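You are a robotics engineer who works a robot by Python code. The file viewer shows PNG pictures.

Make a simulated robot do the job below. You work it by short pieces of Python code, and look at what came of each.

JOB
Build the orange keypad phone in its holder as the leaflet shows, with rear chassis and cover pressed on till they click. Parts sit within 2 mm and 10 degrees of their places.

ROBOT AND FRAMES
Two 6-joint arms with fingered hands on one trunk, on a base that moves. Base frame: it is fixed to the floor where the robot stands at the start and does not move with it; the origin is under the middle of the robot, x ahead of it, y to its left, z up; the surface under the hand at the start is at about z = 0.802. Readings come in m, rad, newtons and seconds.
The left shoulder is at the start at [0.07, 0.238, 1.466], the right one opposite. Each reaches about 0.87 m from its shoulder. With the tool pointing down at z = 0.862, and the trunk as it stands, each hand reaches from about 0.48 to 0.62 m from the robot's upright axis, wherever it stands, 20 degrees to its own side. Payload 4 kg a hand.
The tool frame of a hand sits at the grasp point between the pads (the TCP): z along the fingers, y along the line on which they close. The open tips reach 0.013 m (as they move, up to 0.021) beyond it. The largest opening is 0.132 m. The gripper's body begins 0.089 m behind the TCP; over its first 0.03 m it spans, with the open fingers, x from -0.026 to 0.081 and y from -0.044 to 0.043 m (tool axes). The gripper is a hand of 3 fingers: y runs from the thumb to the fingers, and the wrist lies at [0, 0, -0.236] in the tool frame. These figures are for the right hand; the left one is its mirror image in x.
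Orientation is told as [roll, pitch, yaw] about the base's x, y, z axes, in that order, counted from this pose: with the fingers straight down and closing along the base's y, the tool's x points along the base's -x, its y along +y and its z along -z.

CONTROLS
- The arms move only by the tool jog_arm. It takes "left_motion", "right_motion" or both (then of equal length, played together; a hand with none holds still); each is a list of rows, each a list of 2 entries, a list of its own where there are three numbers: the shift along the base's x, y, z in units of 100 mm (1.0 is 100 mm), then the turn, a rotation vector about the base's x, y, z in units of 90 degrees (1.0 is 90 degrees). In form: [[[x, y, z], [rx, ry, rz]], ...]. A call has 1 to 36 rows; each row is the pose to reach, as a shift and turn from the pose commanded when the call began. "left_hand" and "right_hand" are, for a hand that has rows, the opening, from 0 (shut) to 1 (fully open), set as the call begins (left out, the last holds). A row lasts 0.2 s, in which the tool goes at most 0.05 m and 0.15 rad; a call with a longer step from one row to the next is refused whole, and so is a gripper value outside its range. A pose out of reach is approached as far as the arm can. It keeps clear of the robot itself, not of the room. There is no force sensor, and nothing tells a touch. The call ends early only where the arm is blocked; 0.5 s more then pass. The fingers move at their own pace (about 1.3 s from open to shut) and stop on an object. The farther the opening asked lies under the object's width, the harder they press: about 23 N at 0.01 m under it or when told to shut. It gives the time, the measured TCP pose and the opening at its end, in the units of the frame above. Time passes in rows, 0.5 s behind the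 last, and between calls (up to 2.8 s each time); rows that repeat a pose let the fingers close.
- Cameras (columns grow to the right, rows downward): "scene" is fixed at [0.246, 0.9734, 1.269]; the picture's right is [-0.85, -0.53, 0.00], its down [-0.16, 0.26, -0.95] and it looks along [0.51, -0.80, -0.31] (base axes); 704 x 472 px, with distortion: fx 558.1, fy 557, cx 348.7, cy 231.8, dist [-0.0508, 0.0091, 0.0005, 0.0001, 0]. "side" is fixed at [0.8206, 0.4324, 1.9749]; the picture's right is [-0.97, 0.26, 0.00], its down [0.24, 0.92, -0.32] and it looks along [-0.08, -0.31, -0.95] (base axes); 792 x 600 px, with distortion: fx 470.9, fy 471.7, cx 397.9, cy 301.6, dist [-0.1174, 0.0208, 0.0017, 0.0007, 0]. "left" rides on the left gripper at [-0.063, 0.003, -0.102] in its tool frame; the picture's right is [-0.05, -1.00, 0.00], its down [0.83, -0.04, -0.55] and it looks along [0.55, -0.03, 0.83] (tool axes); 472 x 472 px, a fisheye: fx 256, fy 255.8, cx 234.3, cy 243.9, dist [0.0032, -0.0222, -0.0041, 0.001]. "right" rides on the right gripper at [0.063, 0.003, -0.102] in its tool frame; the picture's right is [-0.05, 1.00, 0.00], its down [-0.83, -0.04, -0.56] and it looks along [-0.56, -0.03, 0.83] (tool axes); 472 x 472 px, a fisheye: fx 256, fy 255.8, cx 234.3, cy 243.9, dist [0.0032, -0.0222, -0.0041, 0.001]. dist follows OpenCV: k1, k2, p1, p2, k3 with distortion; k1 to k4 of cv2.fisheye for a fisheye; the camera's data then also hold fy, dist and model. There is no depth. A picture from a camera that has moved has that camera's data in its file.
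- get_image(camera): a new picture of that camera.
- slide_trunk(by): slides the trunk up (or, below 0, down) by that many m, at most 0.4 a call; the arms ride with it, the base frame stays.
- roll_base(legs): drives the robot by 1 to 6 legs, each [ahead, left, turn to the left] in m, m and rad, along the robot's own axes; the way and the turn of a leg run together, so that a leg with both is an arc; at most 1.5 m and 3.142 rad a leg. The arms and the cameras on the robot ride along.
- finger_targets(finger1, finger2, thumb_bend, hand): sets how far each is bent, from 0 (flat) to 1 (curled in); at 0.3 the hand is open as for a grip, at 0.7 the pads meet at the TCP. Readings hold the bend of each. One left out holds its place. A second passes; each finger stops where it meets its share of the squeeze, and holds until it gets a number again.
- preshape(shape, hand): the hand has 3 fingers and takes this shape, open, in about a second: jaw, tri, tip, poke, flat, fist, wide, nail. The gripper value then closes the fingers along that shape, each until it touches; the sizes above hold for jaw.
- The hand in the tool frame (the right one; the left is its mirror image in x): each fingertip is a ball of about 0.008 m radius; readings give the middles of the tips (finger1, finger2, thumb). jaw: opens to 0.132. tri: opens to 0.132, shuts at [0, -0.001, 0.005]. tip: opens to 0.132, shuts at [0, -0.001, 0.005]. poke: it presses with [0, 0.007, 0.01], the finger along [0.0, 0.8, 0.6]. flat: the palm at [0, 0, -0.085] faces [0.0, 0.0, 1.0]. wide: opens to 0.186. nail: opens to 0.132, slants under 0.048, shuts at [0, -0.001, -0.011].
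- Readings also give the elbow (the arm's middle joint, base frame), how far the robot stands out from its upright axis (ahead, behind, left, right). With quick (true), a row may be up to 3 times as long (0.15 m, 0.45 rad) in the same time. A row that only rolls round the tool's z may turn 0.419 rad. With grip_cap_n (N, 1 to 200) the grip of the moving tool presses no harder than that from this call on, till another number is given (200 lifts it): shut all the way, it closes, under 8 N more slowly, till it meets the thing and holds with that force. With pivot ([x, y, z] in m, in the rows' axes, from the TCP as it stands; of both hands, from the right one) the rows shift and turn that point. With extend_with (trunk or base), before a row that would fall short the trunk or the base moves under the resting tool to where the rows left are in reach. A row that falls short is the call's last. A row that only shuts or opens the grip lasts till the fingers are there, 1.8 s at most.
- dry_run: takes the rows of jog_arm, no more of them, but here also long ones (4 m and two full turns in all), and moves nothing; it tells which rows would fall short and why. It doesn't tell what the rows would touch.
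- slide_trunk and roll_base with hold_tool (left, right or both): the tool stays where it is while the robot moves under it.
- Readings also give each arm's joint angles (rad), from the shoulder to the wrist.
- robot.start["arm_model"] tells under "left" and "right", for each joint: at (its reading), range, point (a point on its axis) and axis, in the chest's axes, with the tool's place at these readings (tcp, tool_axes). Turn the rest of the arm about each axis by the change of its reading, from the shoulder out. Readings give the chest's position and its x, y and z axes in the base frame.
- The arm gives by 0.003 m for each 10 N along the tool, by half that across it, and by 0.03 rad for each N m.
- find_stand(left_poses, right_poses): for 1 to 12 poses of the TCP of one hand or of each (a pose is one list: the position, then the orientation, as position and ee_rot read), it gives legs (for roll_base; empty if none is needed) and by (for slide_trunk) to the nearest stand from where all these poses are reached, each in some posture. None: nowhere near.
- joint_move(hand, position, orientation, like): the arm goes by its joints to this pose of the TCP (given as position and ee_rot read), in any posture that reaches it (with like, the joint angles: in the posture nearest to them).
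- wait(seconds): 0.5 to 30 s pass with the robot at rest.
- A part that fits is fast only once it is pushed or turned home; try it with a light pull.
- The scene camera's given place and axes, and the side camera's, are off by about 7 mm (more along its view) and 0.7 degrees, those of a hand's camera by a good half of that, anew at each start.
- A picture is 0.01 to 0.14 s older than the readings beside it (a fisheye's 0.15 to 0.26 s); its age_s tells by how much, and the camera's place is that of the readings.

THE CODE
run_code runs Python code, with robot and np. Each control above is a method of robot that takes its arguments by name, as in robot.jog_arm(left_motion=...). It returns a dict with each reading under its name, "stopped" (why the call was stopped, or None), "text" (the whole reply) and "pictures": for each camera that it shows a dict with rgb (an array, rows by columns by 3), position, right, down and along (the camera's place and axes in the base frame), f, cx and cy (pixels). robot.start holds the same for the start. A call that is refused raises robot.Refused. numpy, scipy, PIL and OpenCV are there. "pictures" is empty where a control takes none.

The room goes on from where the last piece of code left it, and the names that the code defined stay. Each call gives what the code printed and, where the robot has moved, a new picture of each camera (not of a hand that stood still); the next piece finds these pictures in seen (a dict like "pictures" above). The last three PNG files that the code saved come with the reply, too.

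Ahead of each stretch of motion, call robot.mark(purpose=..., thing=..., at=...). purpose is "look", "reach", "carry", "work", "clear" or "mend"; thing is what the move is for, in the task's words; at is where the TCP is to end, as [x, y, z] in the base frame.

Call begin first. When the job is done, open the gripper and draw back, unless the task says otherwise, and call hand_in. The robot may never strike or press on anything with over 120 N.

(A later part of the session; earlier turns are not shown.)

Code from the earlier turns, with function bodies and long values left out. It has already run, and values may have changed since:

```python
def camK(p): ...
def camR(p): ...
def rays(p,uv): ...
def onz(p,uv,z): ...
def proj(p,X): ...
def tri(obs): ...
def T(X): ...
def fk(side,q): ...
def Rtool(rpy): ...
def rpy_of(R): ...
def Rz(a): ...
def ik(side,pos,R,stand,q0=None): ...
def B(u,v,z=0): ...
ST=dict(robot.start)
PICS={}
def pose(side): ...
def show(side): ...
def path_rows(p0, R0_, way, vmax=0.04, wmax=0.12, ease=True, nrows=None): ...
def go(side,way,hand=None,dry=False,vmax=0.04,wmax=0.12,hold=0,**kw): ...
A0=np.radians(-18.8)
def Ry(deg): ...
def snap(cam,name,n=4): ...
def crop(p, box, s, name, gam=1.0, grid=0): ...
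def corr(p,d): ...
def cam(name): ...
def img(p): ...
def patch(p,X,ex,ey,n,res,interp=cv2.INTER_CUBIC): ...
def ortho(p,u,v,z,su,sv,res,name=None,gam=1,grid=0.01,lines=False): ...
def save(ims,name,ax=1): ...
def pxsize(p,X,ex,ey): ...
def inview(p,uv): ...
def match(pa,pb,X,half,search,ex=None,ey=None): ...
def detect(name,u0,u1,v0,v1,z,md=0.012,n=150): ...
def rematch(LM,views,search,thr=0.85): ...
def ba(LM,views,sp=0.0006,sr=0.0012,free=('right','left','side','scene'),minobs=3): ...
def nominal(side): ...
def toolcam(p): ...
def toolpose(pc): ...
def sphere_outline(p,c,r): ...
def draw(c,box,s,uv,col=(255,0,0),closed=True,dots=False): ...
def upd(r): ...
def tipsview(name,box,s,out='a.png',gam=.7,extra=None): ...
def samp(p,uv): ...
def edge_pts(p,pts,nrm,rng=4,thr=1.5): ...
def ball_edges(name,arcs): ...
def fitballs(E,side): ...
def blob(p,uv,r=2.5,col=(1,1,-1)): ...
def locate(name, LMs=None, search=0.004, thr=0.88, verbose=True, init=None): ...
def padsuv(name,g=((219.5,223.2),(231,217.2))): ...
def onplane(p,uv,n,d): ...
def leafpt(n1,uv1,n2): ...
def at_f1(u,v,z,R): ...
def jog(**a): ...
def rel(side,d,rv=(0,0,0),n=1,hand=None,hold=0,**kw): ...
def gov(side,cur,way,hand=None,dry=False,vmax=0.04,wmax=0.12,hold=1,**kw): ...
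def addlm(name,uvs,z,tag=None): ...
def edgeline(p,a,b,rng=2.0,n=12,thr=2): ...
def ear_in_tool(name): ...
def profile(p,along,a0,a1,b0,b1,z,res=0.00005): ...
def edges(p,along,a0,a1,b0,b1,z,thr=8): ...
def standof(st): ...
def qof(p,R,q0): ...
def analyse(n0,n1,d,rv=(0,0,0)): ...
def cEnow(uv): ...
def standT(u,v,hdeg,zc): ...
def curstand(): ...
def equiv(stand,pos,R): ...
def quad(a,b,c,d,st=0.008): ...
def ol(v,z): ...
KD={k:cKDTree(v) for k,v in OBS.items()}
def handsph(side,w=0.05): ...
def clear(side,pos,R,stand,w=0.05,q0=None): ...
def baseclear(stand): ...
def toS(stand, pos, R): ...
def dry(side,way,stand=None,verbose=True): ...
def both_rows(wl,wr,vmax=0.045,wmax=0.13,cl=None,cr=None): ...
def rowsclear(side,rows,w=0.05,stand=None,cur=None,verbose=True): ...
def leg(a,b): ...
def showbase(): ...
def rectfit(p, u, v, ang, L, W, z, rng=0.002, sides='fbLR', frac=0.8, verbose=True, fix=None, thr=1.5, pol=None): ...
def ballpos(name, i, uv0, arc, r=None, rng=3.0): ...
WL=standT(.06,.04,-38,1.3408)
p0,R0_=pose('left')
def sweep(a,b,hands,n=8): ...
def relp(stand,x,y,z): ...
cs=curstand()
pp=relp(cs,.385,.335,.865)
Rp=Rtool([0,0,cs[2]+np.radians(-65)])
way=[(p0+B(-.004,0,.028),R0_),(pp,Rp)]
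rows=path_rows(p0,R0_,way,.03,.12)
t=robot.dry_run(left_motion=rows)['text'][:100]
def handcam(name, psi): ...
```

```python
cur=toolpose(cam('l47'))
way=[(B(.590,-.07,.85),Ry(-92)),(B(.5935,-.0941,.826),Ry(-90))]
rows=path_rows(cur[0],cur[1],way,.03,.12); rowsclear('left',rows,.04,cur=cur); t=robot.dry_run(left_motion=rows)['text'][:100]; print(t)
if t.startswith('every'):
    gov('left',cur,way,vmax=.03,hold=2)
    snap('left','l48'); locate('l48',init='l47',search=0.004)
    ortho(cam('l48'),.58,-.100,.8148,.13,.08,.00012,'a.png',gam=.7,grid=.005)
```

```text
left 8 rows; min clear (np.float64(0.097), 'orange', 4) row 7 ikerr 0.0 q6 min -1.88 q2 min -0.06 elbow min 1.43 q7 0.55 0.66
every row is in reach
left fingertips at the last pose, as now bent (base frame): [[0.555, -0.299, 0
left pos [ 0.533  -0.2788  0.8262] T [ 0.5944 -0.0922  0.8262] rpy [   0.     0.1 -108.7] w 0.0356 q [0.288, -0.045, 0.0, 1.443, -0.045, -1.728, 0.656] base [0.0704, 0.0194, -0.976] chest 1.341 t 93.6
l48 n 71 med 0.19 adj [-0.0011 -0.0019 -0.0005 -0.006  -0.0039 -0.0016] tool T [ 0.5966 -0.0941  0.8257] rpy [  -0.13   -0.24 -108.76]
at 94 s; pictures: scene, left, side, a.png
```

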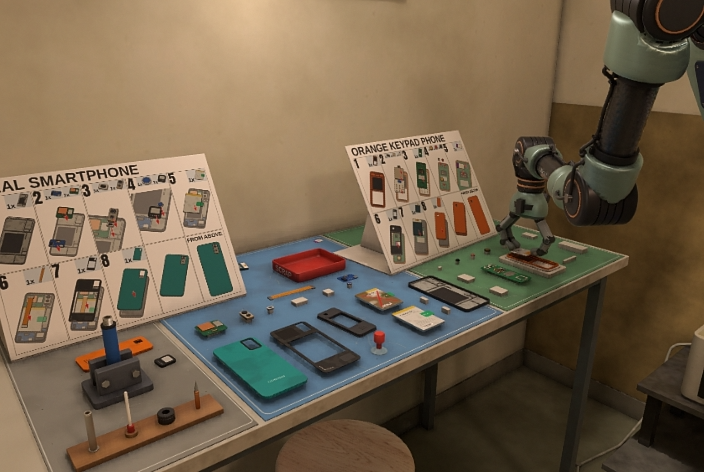

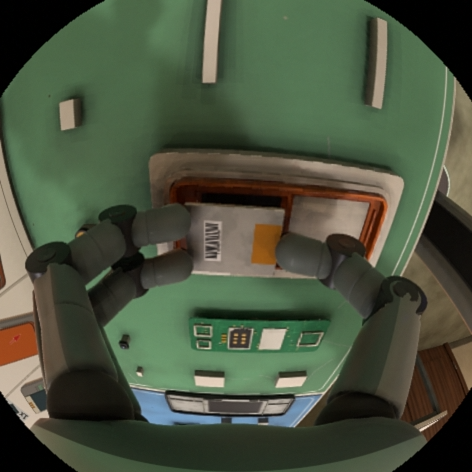

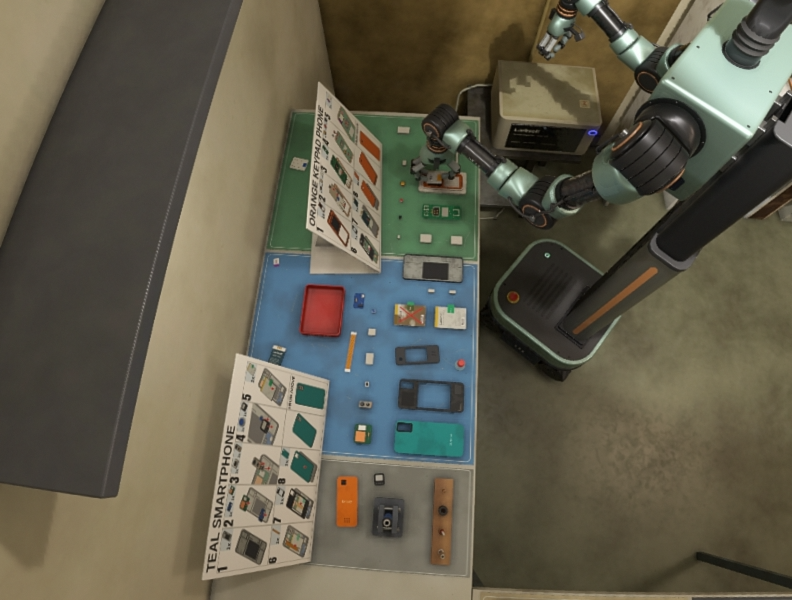

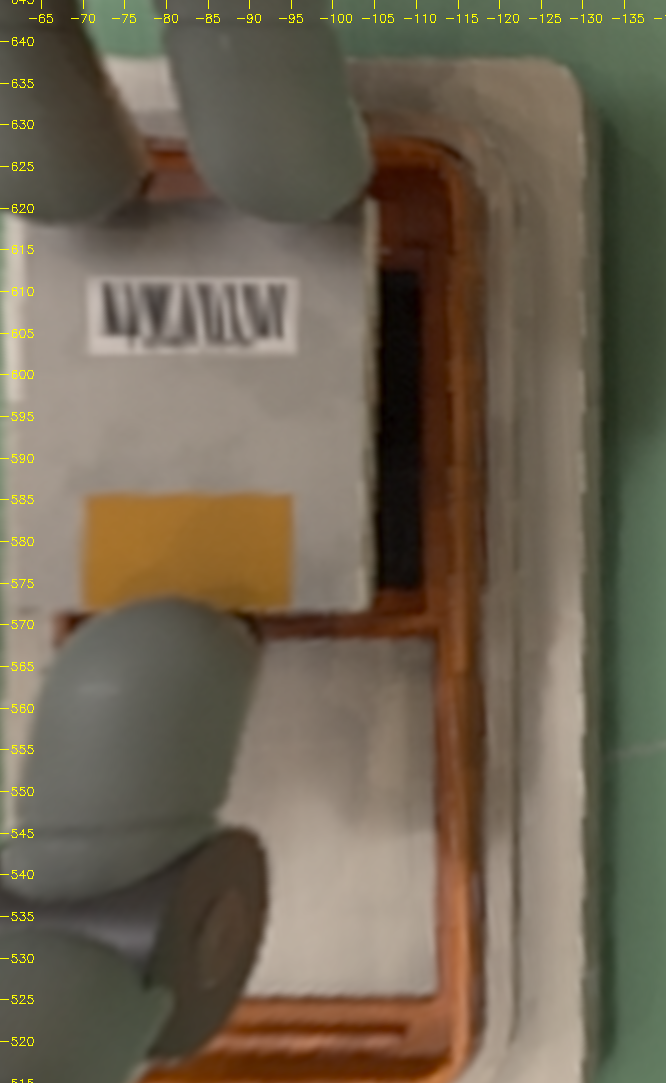

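```python
p=cam('l48')
print('l48 u floor',edges(p,'u',.565,.632,-.1085,-.1075,.8123,thr=4))
print('l48 u keyp',edges(p,'u',.51,.575,-.106,-.100,.8123,thr=4))
print('l48 u keyp ledge',edges(p,'u',.51,.575,-.106,-.100,.81485,thr=4))
print('l48 v win',edges(p,'v',-.125,-.10,.585,.60,.8123,thr=4))
print('l48 v key',edges(p,'v',-.125,-.10,.53,.56,.8123,thr=4))
for n in('r32','r36'):
    q=cam(n); print(n,'u',edges(q,'u',.51,.58,-.106,-.100,.8123,thr=4)); print(n,'v win',edges(q,'v',-.125,-.06,.578,.59,.8123,thr=4)); print(n,'v key',edges(q,'v',-.125,-.06,.53,.56,.8123,thr=4))
print(edges(cam('r32'),'u',.60,.62,-.108,-.105,.8123,thr=4))
ortho(p,.595,-.108,.8123,.07,.03,.00006,'a.png',gam=.5,grid=.005)
```

```text
l48 u floor [(np.float64(565.85), -10), (np.float64(567.7), -58), (np.float64(568.8), 36), (np.float64(570.35), -36), (np.float64(571.45), 8), (np.float64(573.45), -31), (np.float64(588.4), -5), (np.float64(610.8), 4), (np.float64(612.9), 24), (np.float64(615.4), -14), (np.float64(616.4), 10), (np.float64(618.3), -4), (np.float64(619.25), -4), (np.float64(622.15), -4), (np.float64(625.8), 22), (np.float64(627.45), 15), (np.float64(628.7), -18), (np.float64(629.4), 36), (np.float64(630.0), -11), (np.float64(630.6), 7)]
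l48 u keyp [(np.float64(510.8), -87), (np.float64(513.2), -100), (np.float64(517.45), 72), (np.float64(518.95), -86), (np.float64(520.6), 70), (np.float64(522.7), -60), (np.float64(523.9), 127), (np.float64(525.85), 11), (np.float64(533.6), -5), (np.float64(544.8), -15), (np.float64(553.45), -5), (np.float64(555.45), -5), (np.float64(560.05), -4), (np.float64(562.05), -8), (np.float64(564.55), -6), (np.float64(567.65), -71), (np.float64(569.2), 5), (np.float64(571.0), 63), (np.float64(573.55), -14)]
l48 u keyp ledge [(np.float64(512.75), -90), (np.float64(515.1), -99), (np.float64(519.2), 77), (np.float64(520.7), -88), (np.float64(522.3), 74), (np.float64(524.4), -62), (np.float64(525.55), 141), (np.float64(527.35), 12), (np.float64(535.0), -4), (np.float64(546.15), -15), (np.float64(552.8), -5), (np.float64(554.3), -5), (np.float64(556.35), -6), (np.float64(565.5), -7), (np.float64(568.35), -75), (np.float64(569.75), 6), (np.float64(571.6), 78), (np.float64(573.35), 6), (np.float64(574.05), -8)]
l48 v win [(np.float64(-121.9), -22), (np.float64(-120.8), 34), (np.float64(-119.5), -15), (np.float64(-117.8), -71), (np.float64(-116.75), 16), (np.float64(-114.85), 27), (np.float64(-113.5), -41), (np.float64(-109.85), -23), (np.float64(-103.85), 88), (np.float64(-102.7), 78)]
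l48 v key [(np.float64(-124.4), -28), (np.float64(-121.8), -82), (np.float64(-120.7), 87), (np.float64(-119.7), -8), (np.float64(-118.8), 6), (np.float64(-117.6), -112), (np.float64(-115.15), 57), (np.float64(-113.9), 9), (np.float64(-113.1), -18), (np.float64(-112.3), -20), (np.float64(-111.25), 89), (np.float64(-109.35), 4), (np.float64(-107.75), 14), (np.float64(-103.1), -6), (np.float64(-100.9), 6)]
r32 u [(np.float64(510.15), 76), (np.float64(511.7), -33), (np.float64(513.0), -107), (np.float64(513.75), 61), (np.float64(514.4), -26), (np.float64(515.5), -139), (np.float64(518.9), 122), (np.float64(520.25), -109), (np.float64(521.0), 52), (np.float64(523.4), 147), (np.float64(525.1), 18), (np.float64(526.25), 7), (np.float64(527.95), 13), (np.float64(530.65), 8), (np.float64(533.95), 4), (np.float64(555.35), -5), (np.float64(558.25), -8), (np.float64(562.4), -7), (np.float64(564.9), -16), (np.float64(567.3), -127), (np.float64(569.55), -74), (np.float64(570.5), 73), (np.float64(571.5), -32), (np.float64(573.5), -119)]
r32 v win [(np.float64(-122.85), -7), (np.float64(-121.9), 41), (np.float64(-120.15), 13), (np.float64(-119.0), -101), (np.float64(-118.1), 79), (np.float64(-116.6), -59), (np.float64(-115.7), 43), (np.float64(-114.4), -7), (np.float64(-112.1), -26), (np.float64(-110.0), -109), (np.float64(-76.25), 87), (np.float64(-74.9), -46), (np.float64(-73.9), 74), (np.float64(-72.95), -8), (np.float64(-70.4), -55), (np.float64(-69.15), 90), (np.float64(-67.05), 82), (np.float64(-64.0), -4), (np.float64(-62.9), 10), (np.float64(-60.7), 10)]
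r32 v key [(np.float64(-122.8), -19), (np.float64(-121.85), 43), (np.float64(-121.05), -12), (np.float64(-119.85), 9), (np.float64(-118.9), -161), (np.float64(-118.05), 114), (np.float64(-116.45), -76), (np.float64(-115.55), 37), (np.float64(-113.6), -47), (np.float64(-112.85), 37), (np.float64(-111.0), 127), (np.float64(-108.5), 21), (np.float64(-105.6), 9), (np.float64(-77.0), -23), (np.float64(-75.1), -192), (np.float64(-74.3), 29), (np.float64(-73.15), -53), (np.float64(-72.35), 109), (np.float64(-70.25), -95), (np.float64(-69.35), 119), (np.float64(-67.8), -79), (np.float64(-67.0), 154), (np.float64(-65.8), -5), (np.float64(-64.95), 10), (np.float64(-64.05), -24), (np.float64(-62.9), 15), (np.float64(-61.2), 14)]
r36 u [(np.float64(511.75), -32), (np.float64(512.9), -213), (np.float64(513.6), 114), (np.float64(514.45), -23), (np.float64(515.55), -142), (np.float64(518.95), 110), (np.float64(520.3), -122), (np.float64(521.25), 56), (np.float64(522.3), 19), (np.float64(523.65), 162), (np.float64(525.15), 20), (np.float64(527.6), 18), (np.float64(530.4), 8), (np.float64(556.8), -7), (np.float64(559.1), -9), (np.float64(562.65), -13), (np.float64(564.65), -15), (np.float64(565.55), -16), (np.float64(567.5), -130), (np.float64(569.75), -70), (np.float64(570.65), 72), (np.float64(571.65), -23), (np.float64(573.7), -130)]
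r36 v win [(np.float64(-123.05), -13), (np.float64(-121.9), 24), (np.float64(-120.95), -4), (np.float64(-120.05), 11), (np.float64(-119.0), -65), (np.float64(-118.1), 85), (np.float64(-116.45), -57), (np.float64(-115.5), 55), (np.float64(-114.25), -8), (np.float64(-112.05), -47), (np.float64(-111.25), 37), (np.float64(-109.8), -118), (np.float64(-76.05), 94), (np.float64(-74.7), -54), (np.float64(-73.75), 74), (np.float64(-72.9), -7), (np.float64(-71.15), 4), (np.float64(-70.25), -62), (np.float64(-69.15), 87), (np.float64(-67.1), 63), (np.float64(-64.1), 17), (np.float64(-60.8), 11)]
r36 v key [(np.float64(-122.75), -26), (np.float64(-121.7), 54), (np.float64(-120.85), -10), (np.float64(-119.8), 12), (np.float64(-118.9), -165), (np.float64(-118.2), 105), (np.float64(-116.6), -77), (np.float64(-115.75), 42), (np.float64(-113.7), -60), (np.float64(-113.0), 35), (np.float64(-111.1), 156), (np.float64(-108.45), 19), (np.float64(-106.1), 8), (np.float64(-76.85), -22), (np.float64(-75.2), -208), (np.float64(-74.4), 33), (np.float64(-73.25), -59), (np.float64(-72.5), 114), (np.float64(-70.35), -108), (np.float64(-69.5), 119), (np.float64(-67.85), -118), (np.float64(-66.95), 189), (np.float64(-64.8), 6), (np.float64(-63.95), -27), (np.float64(-62.95), 14), (np.float64(-61.4), 17)]
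[(np.float64(601.7), -4), (np.float64(608.35), -5), (np.float64(610.15), -7), (np.float64(611.4), -9), (np.float64(612.8), 28), (np.float64(614.35), 33), (np.float64(618.0), 13)]
at 94 s; pictures: a.png
```

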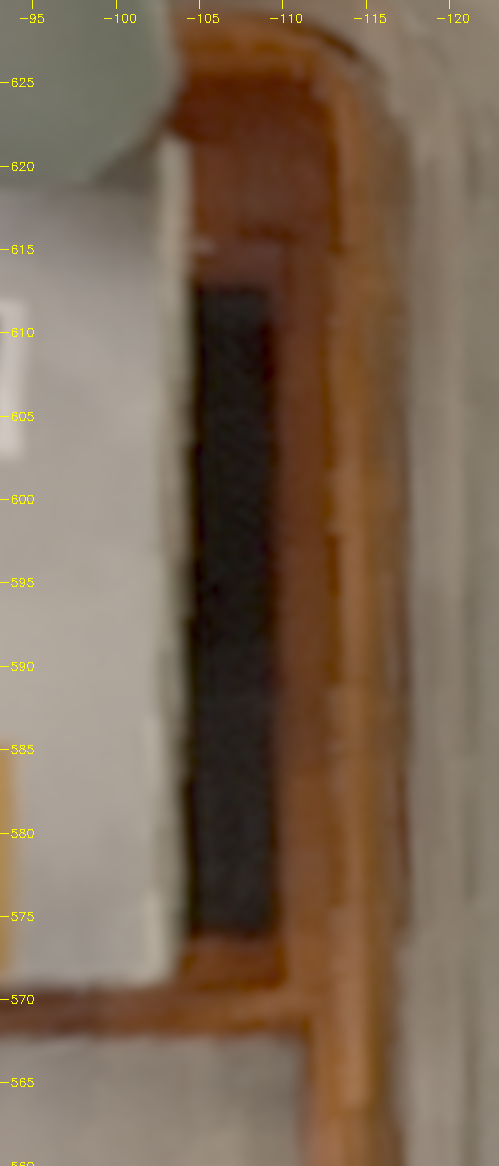

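```python
cur=toolpose(cam('l48'))
gov('left',cur,[(B(.5935,-.0940,.8152),Ry(-90))],vmax=.005,hold=2)
snap('left','l49'); locate('l49',init='l48',search=0.003)
def partpose(name,off):
    tp,tR=toolpose(cam(name)); X=T(tp+tR@off)*1e3; print('part at',X.round(2),'yaw rel',round(np.degrees(rpy_of(tR)[2]-A0),2)); return X
offD=Ry(-90).T@B(-.0003,.0009,.005)
partpose('l49',offD); H=rectfit(handcam('l49',-90),0,0.001,0,.0432,.0361,.005,frac=.9,rng=.0015)
ortho(cam('l49'),.59,-.097,.8148,.08,.06,.00008,'a.png',gam=.6,grid=.005)
```

```text
left pos [ 0.5317 -0.2785  0.8152] T [ 0.5931 -0.0923  0.8152] rpy [   0.     0.2 -108.7] w 0.0356 q [0.279, -0.051, 0.0, 1.424, -0.051, -1.7, 0.658] base [0.0704, 0.0194, -0.976] chest 1.341 t 94.9
l49 n 71 med 0.16 adj [-0.0013 -0.0017  0.0007 -0.0057 -0.0021 -0.0013] tool T [ 0.5938 -0.0937  0.8147] rpy [  -0.12   -0.1  -108.72]
part at [593.49 -92.75 819.74] yaw rel -89.92
rect u 0.29 v 0.89 ang -0.48 L 42.85 W 36.02 {'f': 10, 'b': 13, 'L': 21, 'R': 20}
at 95 s; pictures: scene, left, side, a.png
```

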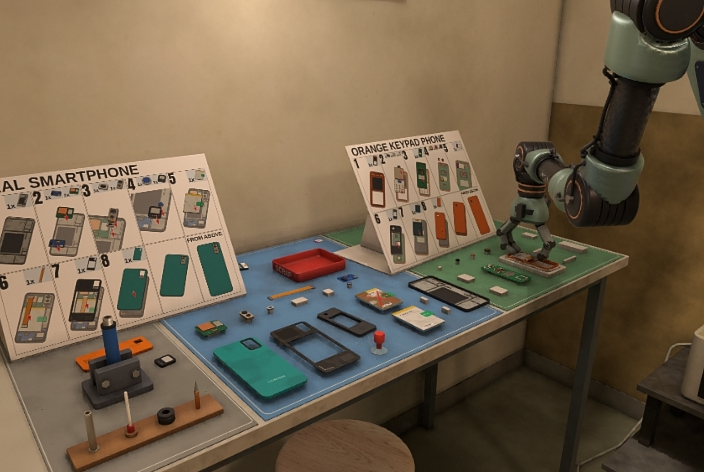

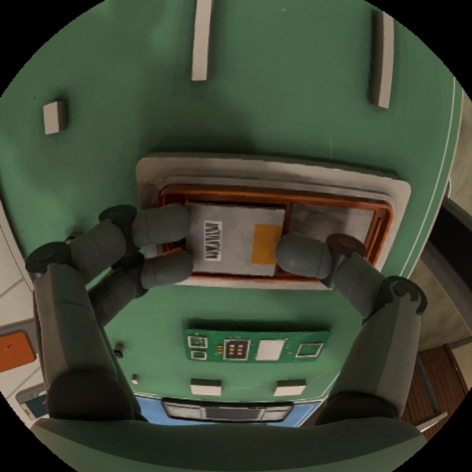

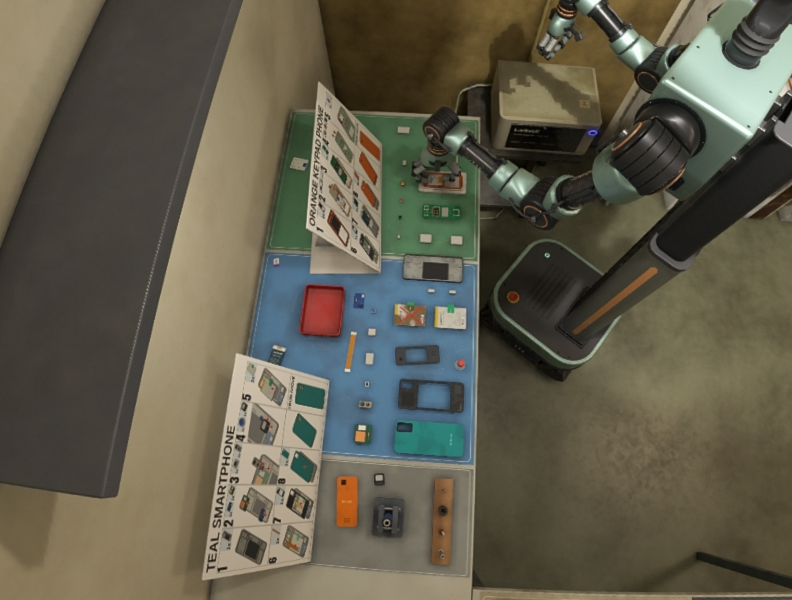

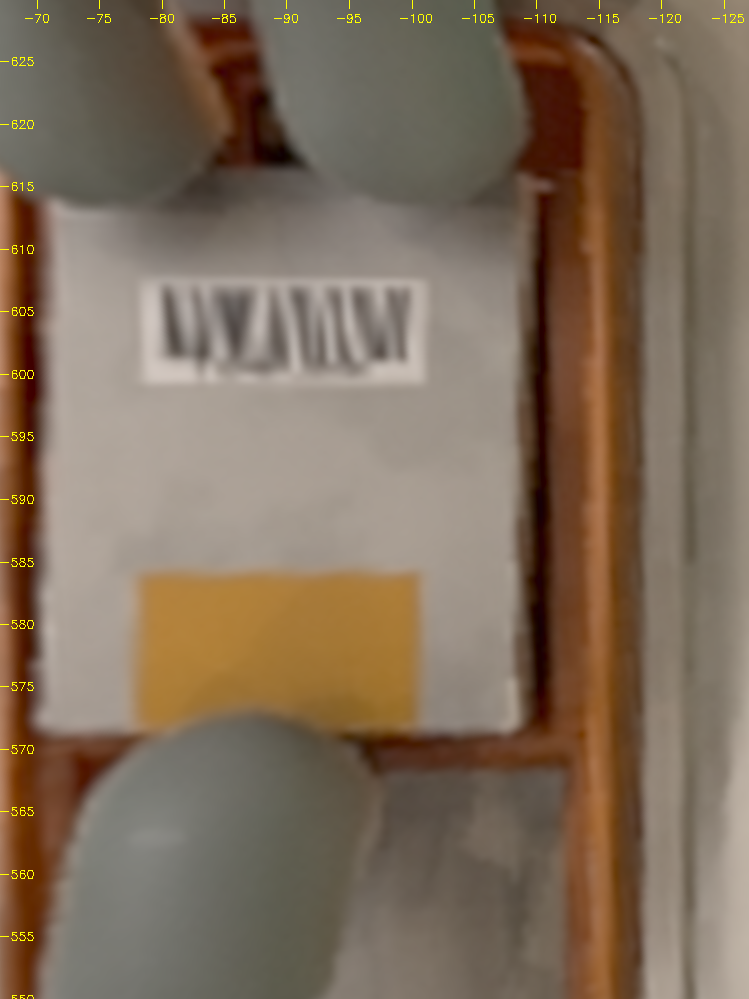

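```python
def part(name,psi,u,v,ang,L,W,zt,**k):
    # rectangle held in the hand: its place in the hand and in the room
    H=rectfit(handcam(name,psi),u,v,ang,L,W,zt,**k); tp,tR=toolpose(cam(name)); off=Ry(psi).T@B(H[0],H[1],zt)
    X=T(tp+tR@off)*1e3; a=np.degrees(rpy_of(tR)[2]-A0)-psi+H[2]; a=(a+180)%360-180
    print('part at',X.round(2),'ang',round(a,2)); return X/1e3,a
rel('left',B(-.0009,-.0003,-.0022),rv=(0,0,np.radians(.4)),hold=2)
snap('left','l50'); locate('l50',init='l49',search=0.003)
part('l50',-90,0,.001,0,.0432,.0361,.005,frac=.9,rng=.0015)
save([ortho(cam('l50'),.59,-.097,z,.08,.06,.0001,None,gam=.6,grid=.005) for z in(.8148,.8175)],'a.png')
```

```text
left pos [ 0.532  -0.2779  0.814 ] T [ 0.5932 -0.0916  0.814 ] rpy [   0.2    0.2 -108.9] w 0.0357 q [0.278, -0.052, 0.0, 1.419, -0.054, -1.691, 0.658] base [0.0704, 0.0194, -0.976] chest 1.341 t 95.7
l50 n 69 med 0.17 adj [-0.0018 -0.0017  0.0007 -0.0052 -0.0003 -0.0003] tool T [ 0.5936 -0.0941  0.8131] rpy [   0.13   -0.15 -108.73]
rect u -0.07 v 0.89 ang -0.29 L 42.60 W 35.80 {'f': 13, 'b': 18, 'L': 18, 'R': 22}
part at [593.54 -93.2  818.11] ang -0.22
at 96 s; pictures: scene, side, a.png
```

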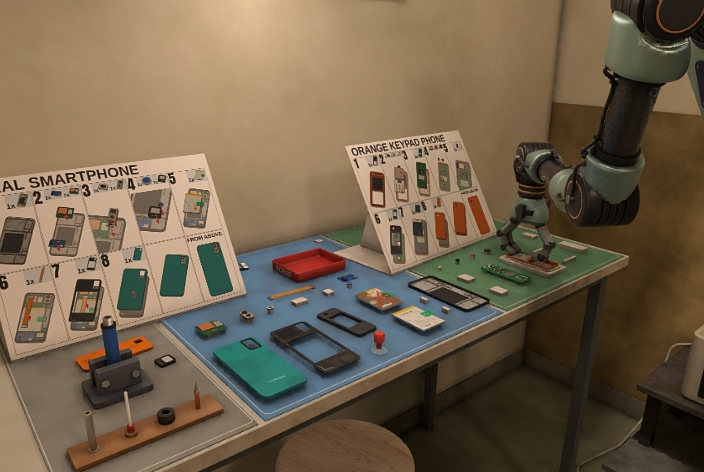

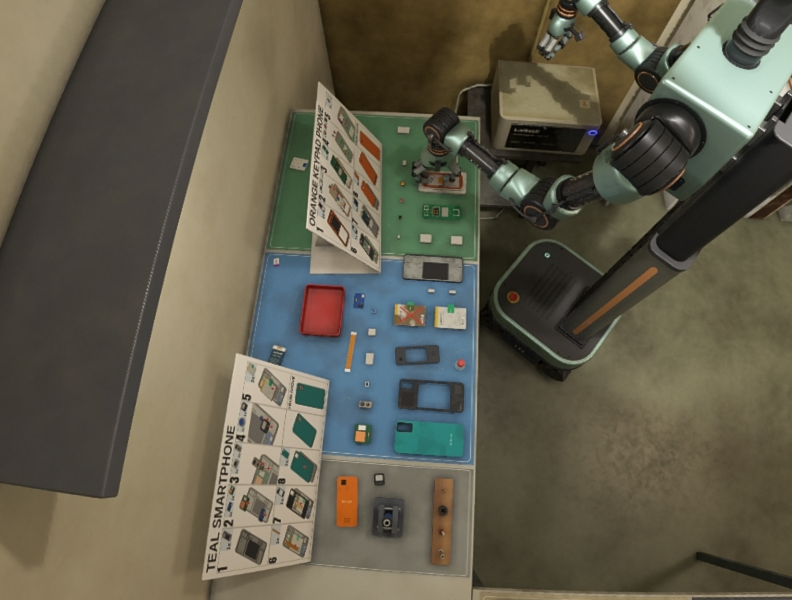

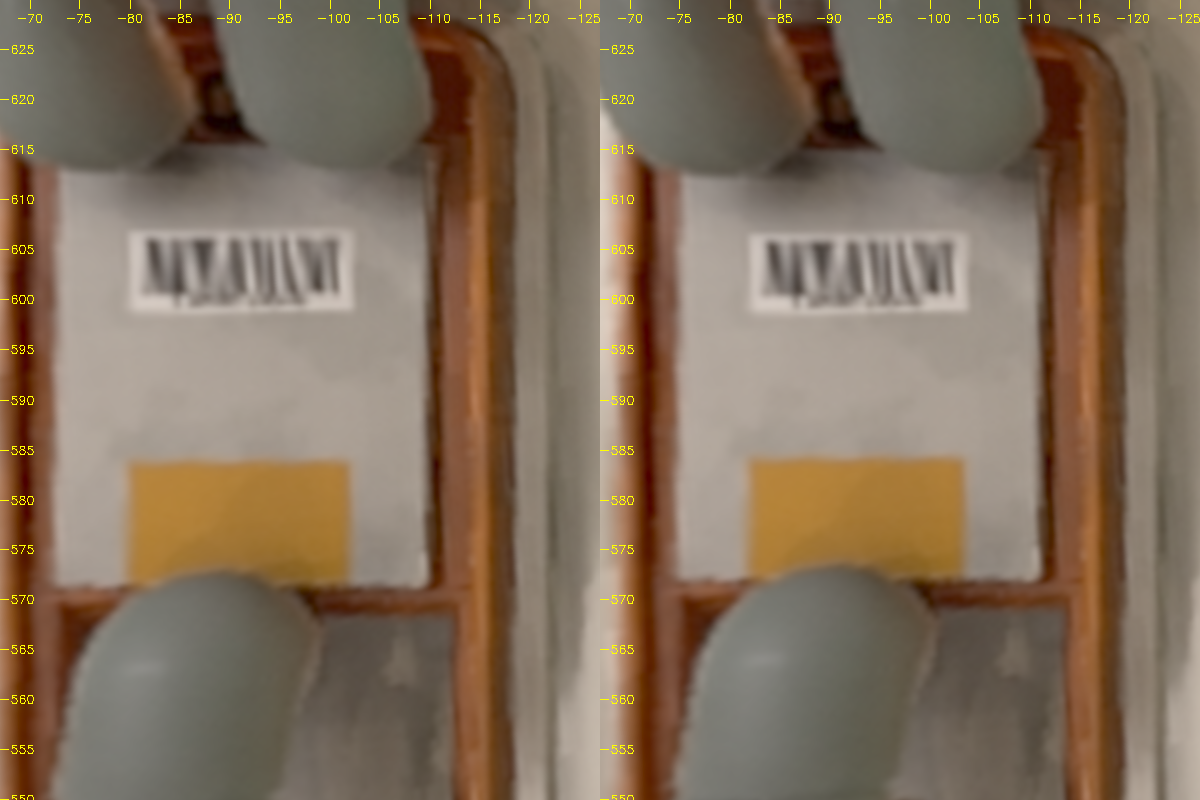

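```python
robot.mark(purpose='clear',thing='display',at=B(.593,-.094,.86).tolist())
rel('left',B(-.0003,0,0),hand=0.31,hold=4)
print(ST['left_fingertips'])
snap('left','l51'); locate('l51',init='l50',search=0.003)
for z in(.8143,.8148): rectfit(cam('l51'),.5932,-.0931,0,.043,.036,z,frac=.9,rng=.0012)
save([ortho(cam(n),.59,-.097,.8148,.08,.06,.0001,None,gam=.6,grid=.005) for n in('l50','l51')],'a.png')
```

```text
left pos [ 0.5305 -0.2778  0.8141] T [ 0.5917 -0.092   0.8141] rpy [   0.2    0.1 -108.9] w 0.0404 q [0.274, -0.056, 0.0, 1.422, -0.056, -1.693, 0.658] base [0.0704, 0.0194, -0.976] chest 1.341 t 97.3
[[-0.012, 0.0287, -0.0105], [0.0117, 0.0284, -0.0115], [-0.0003, -0.029, -0.012]]
l51 n 77 med 0.2 adj [-0.0011 -0.0018  0.0001 -0.0041 -0.0026 -0.002 ] tool T [ 0.5916 -0.0946  0.8129] rpy [   0.01   -0.16 -108.73]
rect u 591.90 v -92.00 ang -0.61 L 44.02 W 36.03 {'f': 11, 'b': 15, 'L': 7, 'R': 23}
rect u 591.90 v -92.23 ang -0.59 L 43.81 W 36.04 {'f': 12, 'b': 16, 'L': 5, 'R': 23}
at 97 s; pictures: scene, left, side, a.png
```

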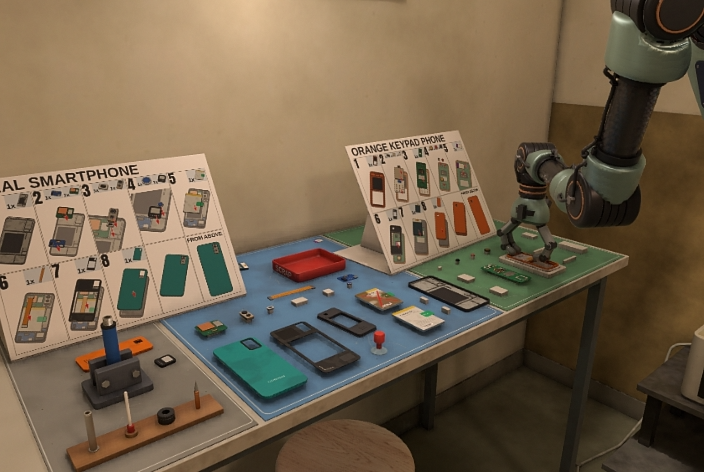

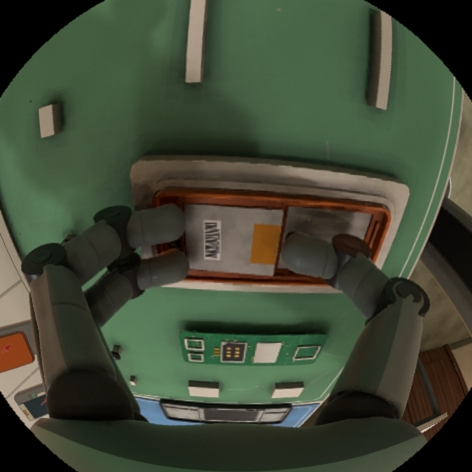

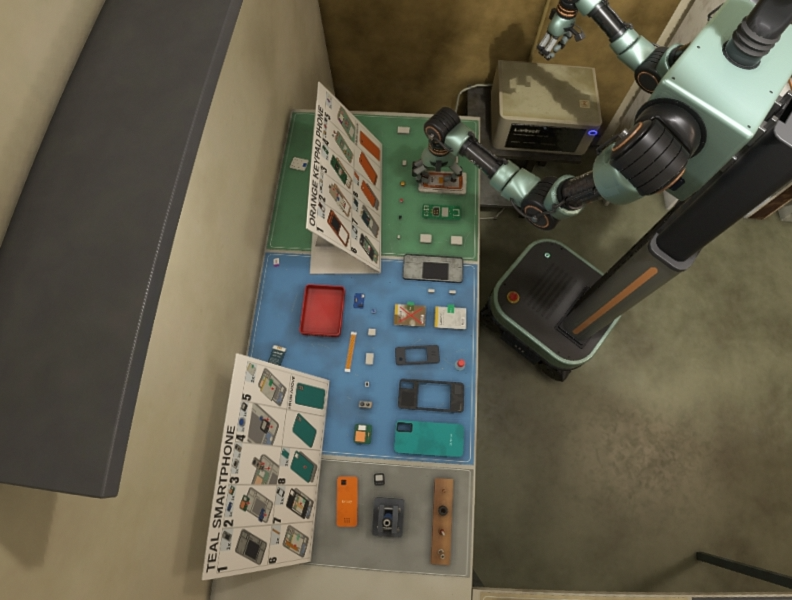

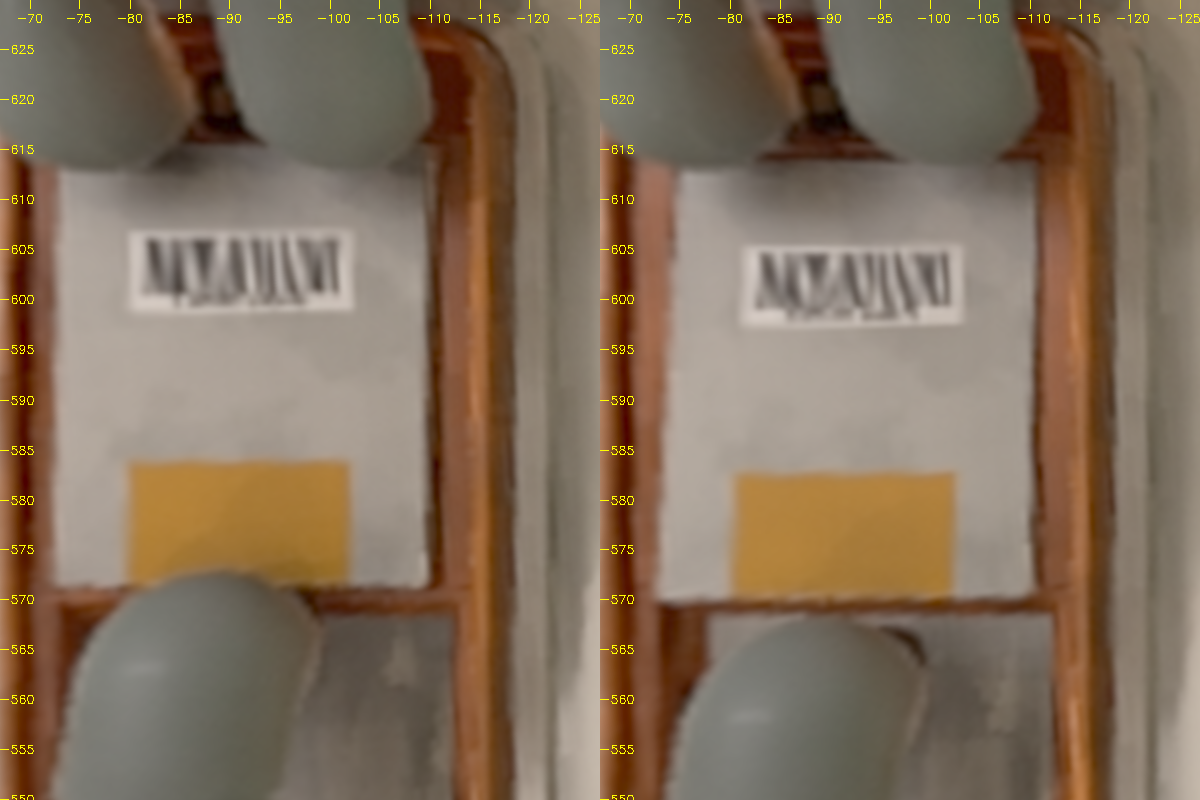

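```python
robot.mark(purpose='mend',thing='display',at=B(.5935,-.094,.814).tolist())
rel('left',B(0,-.0002,-.0005),hand=0.258,hold=4)
print(ST['left_fingertips'])
snap('left','l52'); locate('l52',init='l51',search=0.003)
for z in(.8143,.8148): rectfit(cam('l52'),.5932,-.0931,0,.043,.036,z,frac=.9,rng=.0012)
save([ortho(cam(n),.59,-.097,.8148,.08,.06,.0001,None,gam=.6,grid=.005) for n in('l51','l52')],'a.png')
```

```text
left pos [ 0.5303 -0.278   0.8137] T [ 0.5916 -0.0923  0.8137] rpy [   0.1    0.2 -108.9] w 0.0333 q [0.274, -0.056, 0.0, 1.422, -0.056, -1.693, 0.658] base [0.0704, 0.0194, -0.976] chest 1.341 t 99.2
[[-0.0122, 0.0239, -0.0107], [0.0117, 0.0255, -0.0117], [0.0001, -0.0262, -0.0117]]
l52 n 75 med 0.16 adj [-0.0014 -0.0016 -0.0002 -0.0051 -0.0041 -0.0029] tool T [ 0.5916 -0.0949  0.8128] rpy [  -0.14   -0.2  -108.72]
rect u 593.28 v -92.59 ang 0.22 L 42.38 W 35.83 {'f': 8, 'b': 24, 'L': 16, 'R': 24}
rect u 593.30 v -92.90 ang 0.23 L 42.21 W 35.65 {'f': 8, 'b': 24, 'L': 16, 'R': 24}
at 99 s; pictures: scene, left, side, a.png
```

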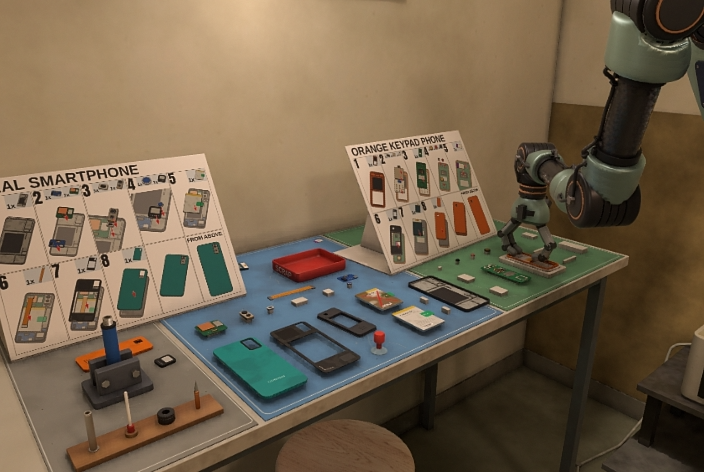

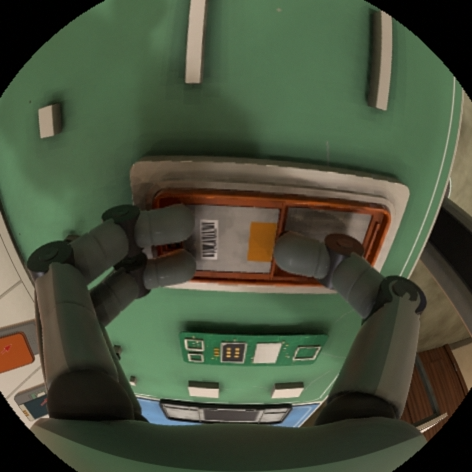

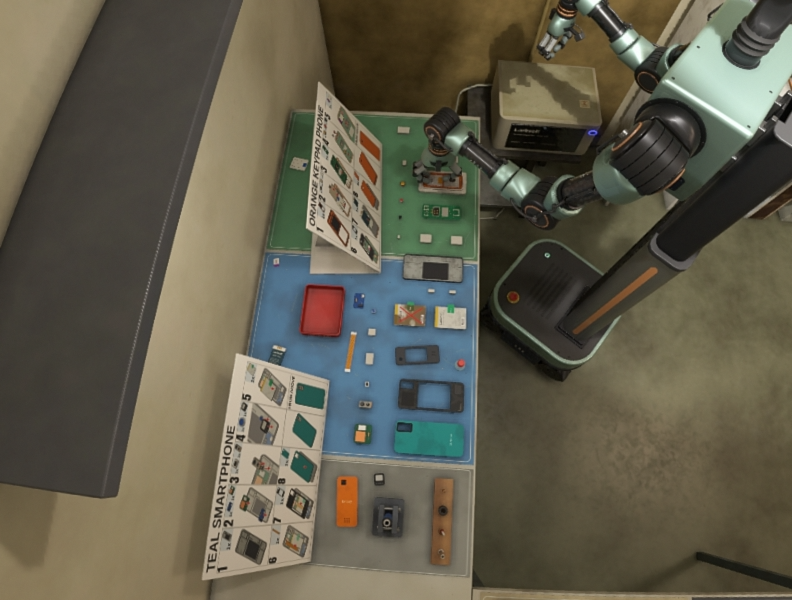

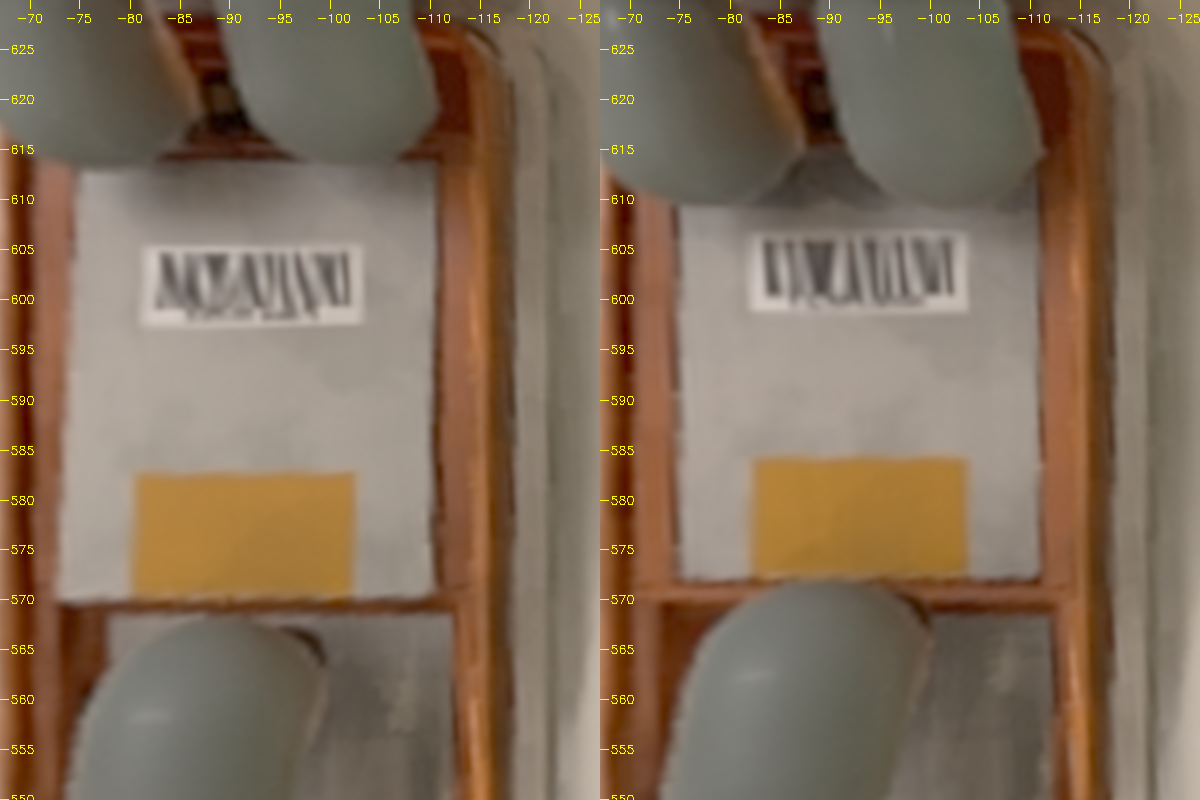

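```python
s=cam('s38'); K=rectfit(s,1.001,-.137,-11,.048,.041,.802,rng=.004)
save([ortho(s,.98,-.12,.802,.22,.30,.0004,None,gam=.8,grid=.02)],'a.png')
crop(PICS['l38'],(40,0,240,120),6,'b.png',gam=.8)
crop(PICS['l46'],(20,0,300,80),4,'c.png',gam=.8)
q0=np.array([0,.9,0,.9,1.1,-1.1,-.2])*[1,1,1,1,1,1,1]
res=[]
for h in (20,30,40,50,60,70,80):
  for u in (.26,.30,.34,.38,.42):
    for v in (-.16,-.11,-.06,0,.06):
      st=standT(u,v,h,1.49); bc=baseclear(st)
      if bc[1]<0.03: continue
      c,q,e=clear('right',B(1.001,-.137,.797),Ry(-11),st,.045,np.array([.2,.6,0,.9,.6,-1.1,0]))
      if e<1e-3 and q[3]>.3:
          S=handsph('right'); _,_,P=ik('right',B(1.001,-.137,.797),Ry(-11),st,q); fa=T(P[3]+(P[5]-P[3])*np.linspace(0,1,30)[:,None]); d=KD['orange'].query(fa)[0].min()
          res.append((round(d,3),h,u,v,bc,q.round(2).tolist()))
for r in sorted(res,reverse=True)[:25]: print(r)
```

```text
rect u 1001.36 v -136.77 ang -10.84 L 48.92 W 39.31 {'f': 10, 'b': 6, 'L': 15, 'R': 12}
(np.float64(0.052), 60, 0.38, 0.06, ('stool', np.float64(0.037)), [-0.36, 0.78, 0.0, 0.77, 1.26, -0.76, -1.15])
(np.float64(0.05), 60, 0.34, 0.06, ('stool', np.float64(0.057)), [-0.02, 0.76, 0.0, 0.32, 1.28, -0.8, -1.47])
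(np.float64(0.042), 50, 0.38, 0.06, ('stool', np.float64(0.045)), [-0.1, 0.7, 0.0, 0.76, 0.95, -0.9, -1.14])
(np.float64(0.042), 50, 0.34, 0, ('leg', np.float64(0.046)), [0.22, 0.62, 0.0, 0.46, 0.8, -0.91, -1.22])
(np.float64(0.036), 40, 0.38, 0.06, ('stool', np.float64(0.04)), [0.17, 0.56, 0.0, 0.65, 0.68, -0.98, -1.22])
(np.float64(0.033), 40, 0.38, 0, ('leg', np.float64(0.034)), [0.23, 0.48, 0.0, 0.69, 0.55, -1.02, -1.11])
at 99 s; pictures: a.png, b.png, c.png
```

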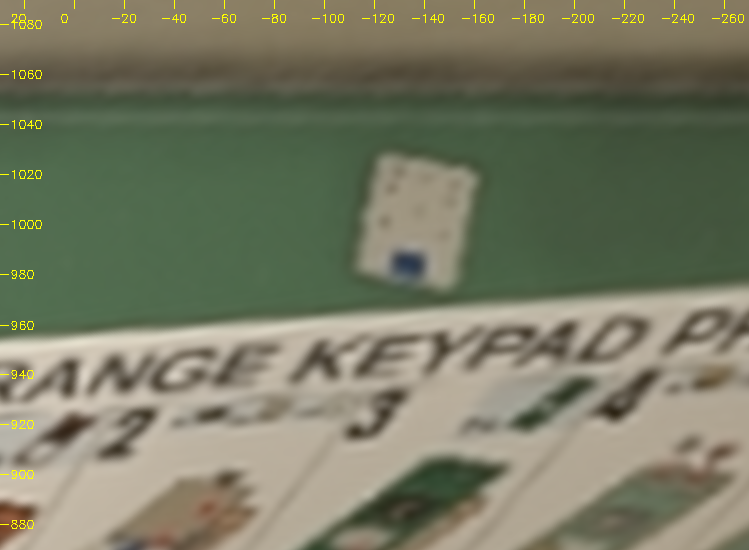

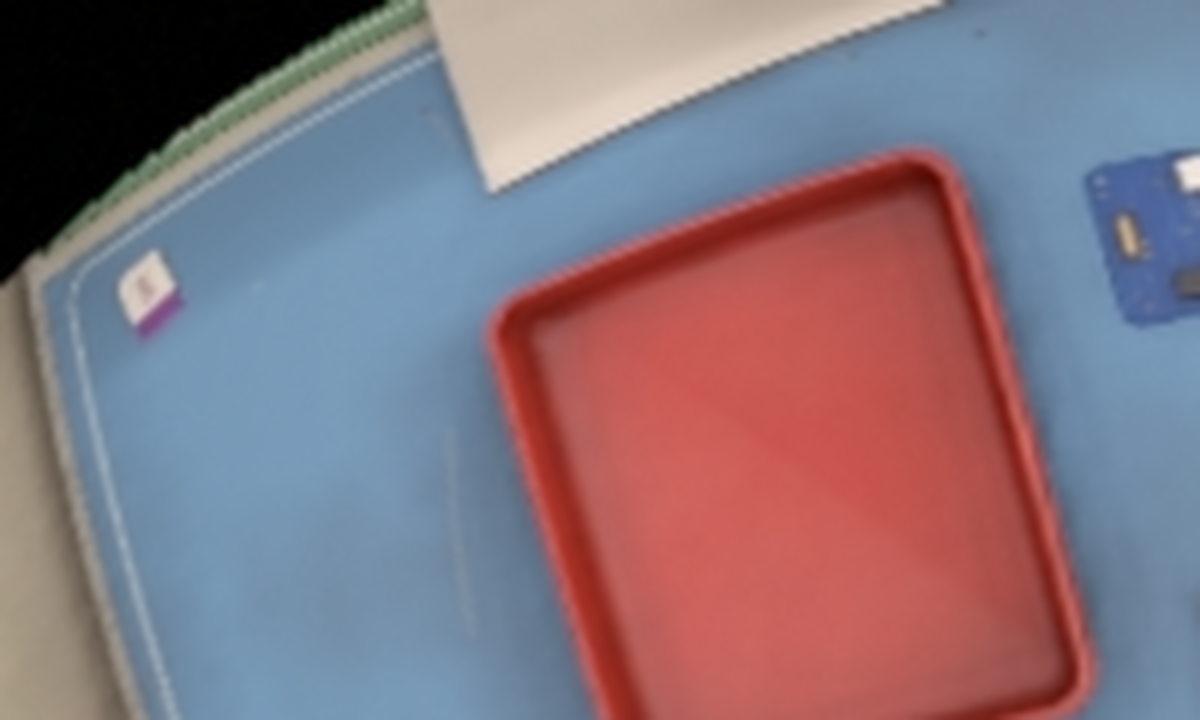

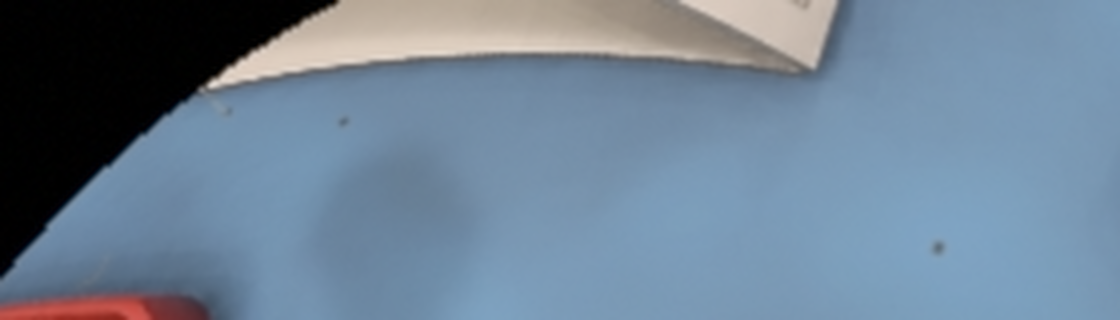

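```python
snap('right','r52'); snap('scene','c52'); snap('side','s52')
p=cam('r52')
crop(p,(170,0,472,260),4,'a.png',gam=.55,grid=20)
crop(cam('c52'),(520,240,704,472),4,'b.png',gam=.55,grid=20)
crop(cam('s52'),(440,40,640,300),4,'c.png',gam=.6,grid=20)
```

```text
at 100 s; pictures: a.png, b.png, c.png
```

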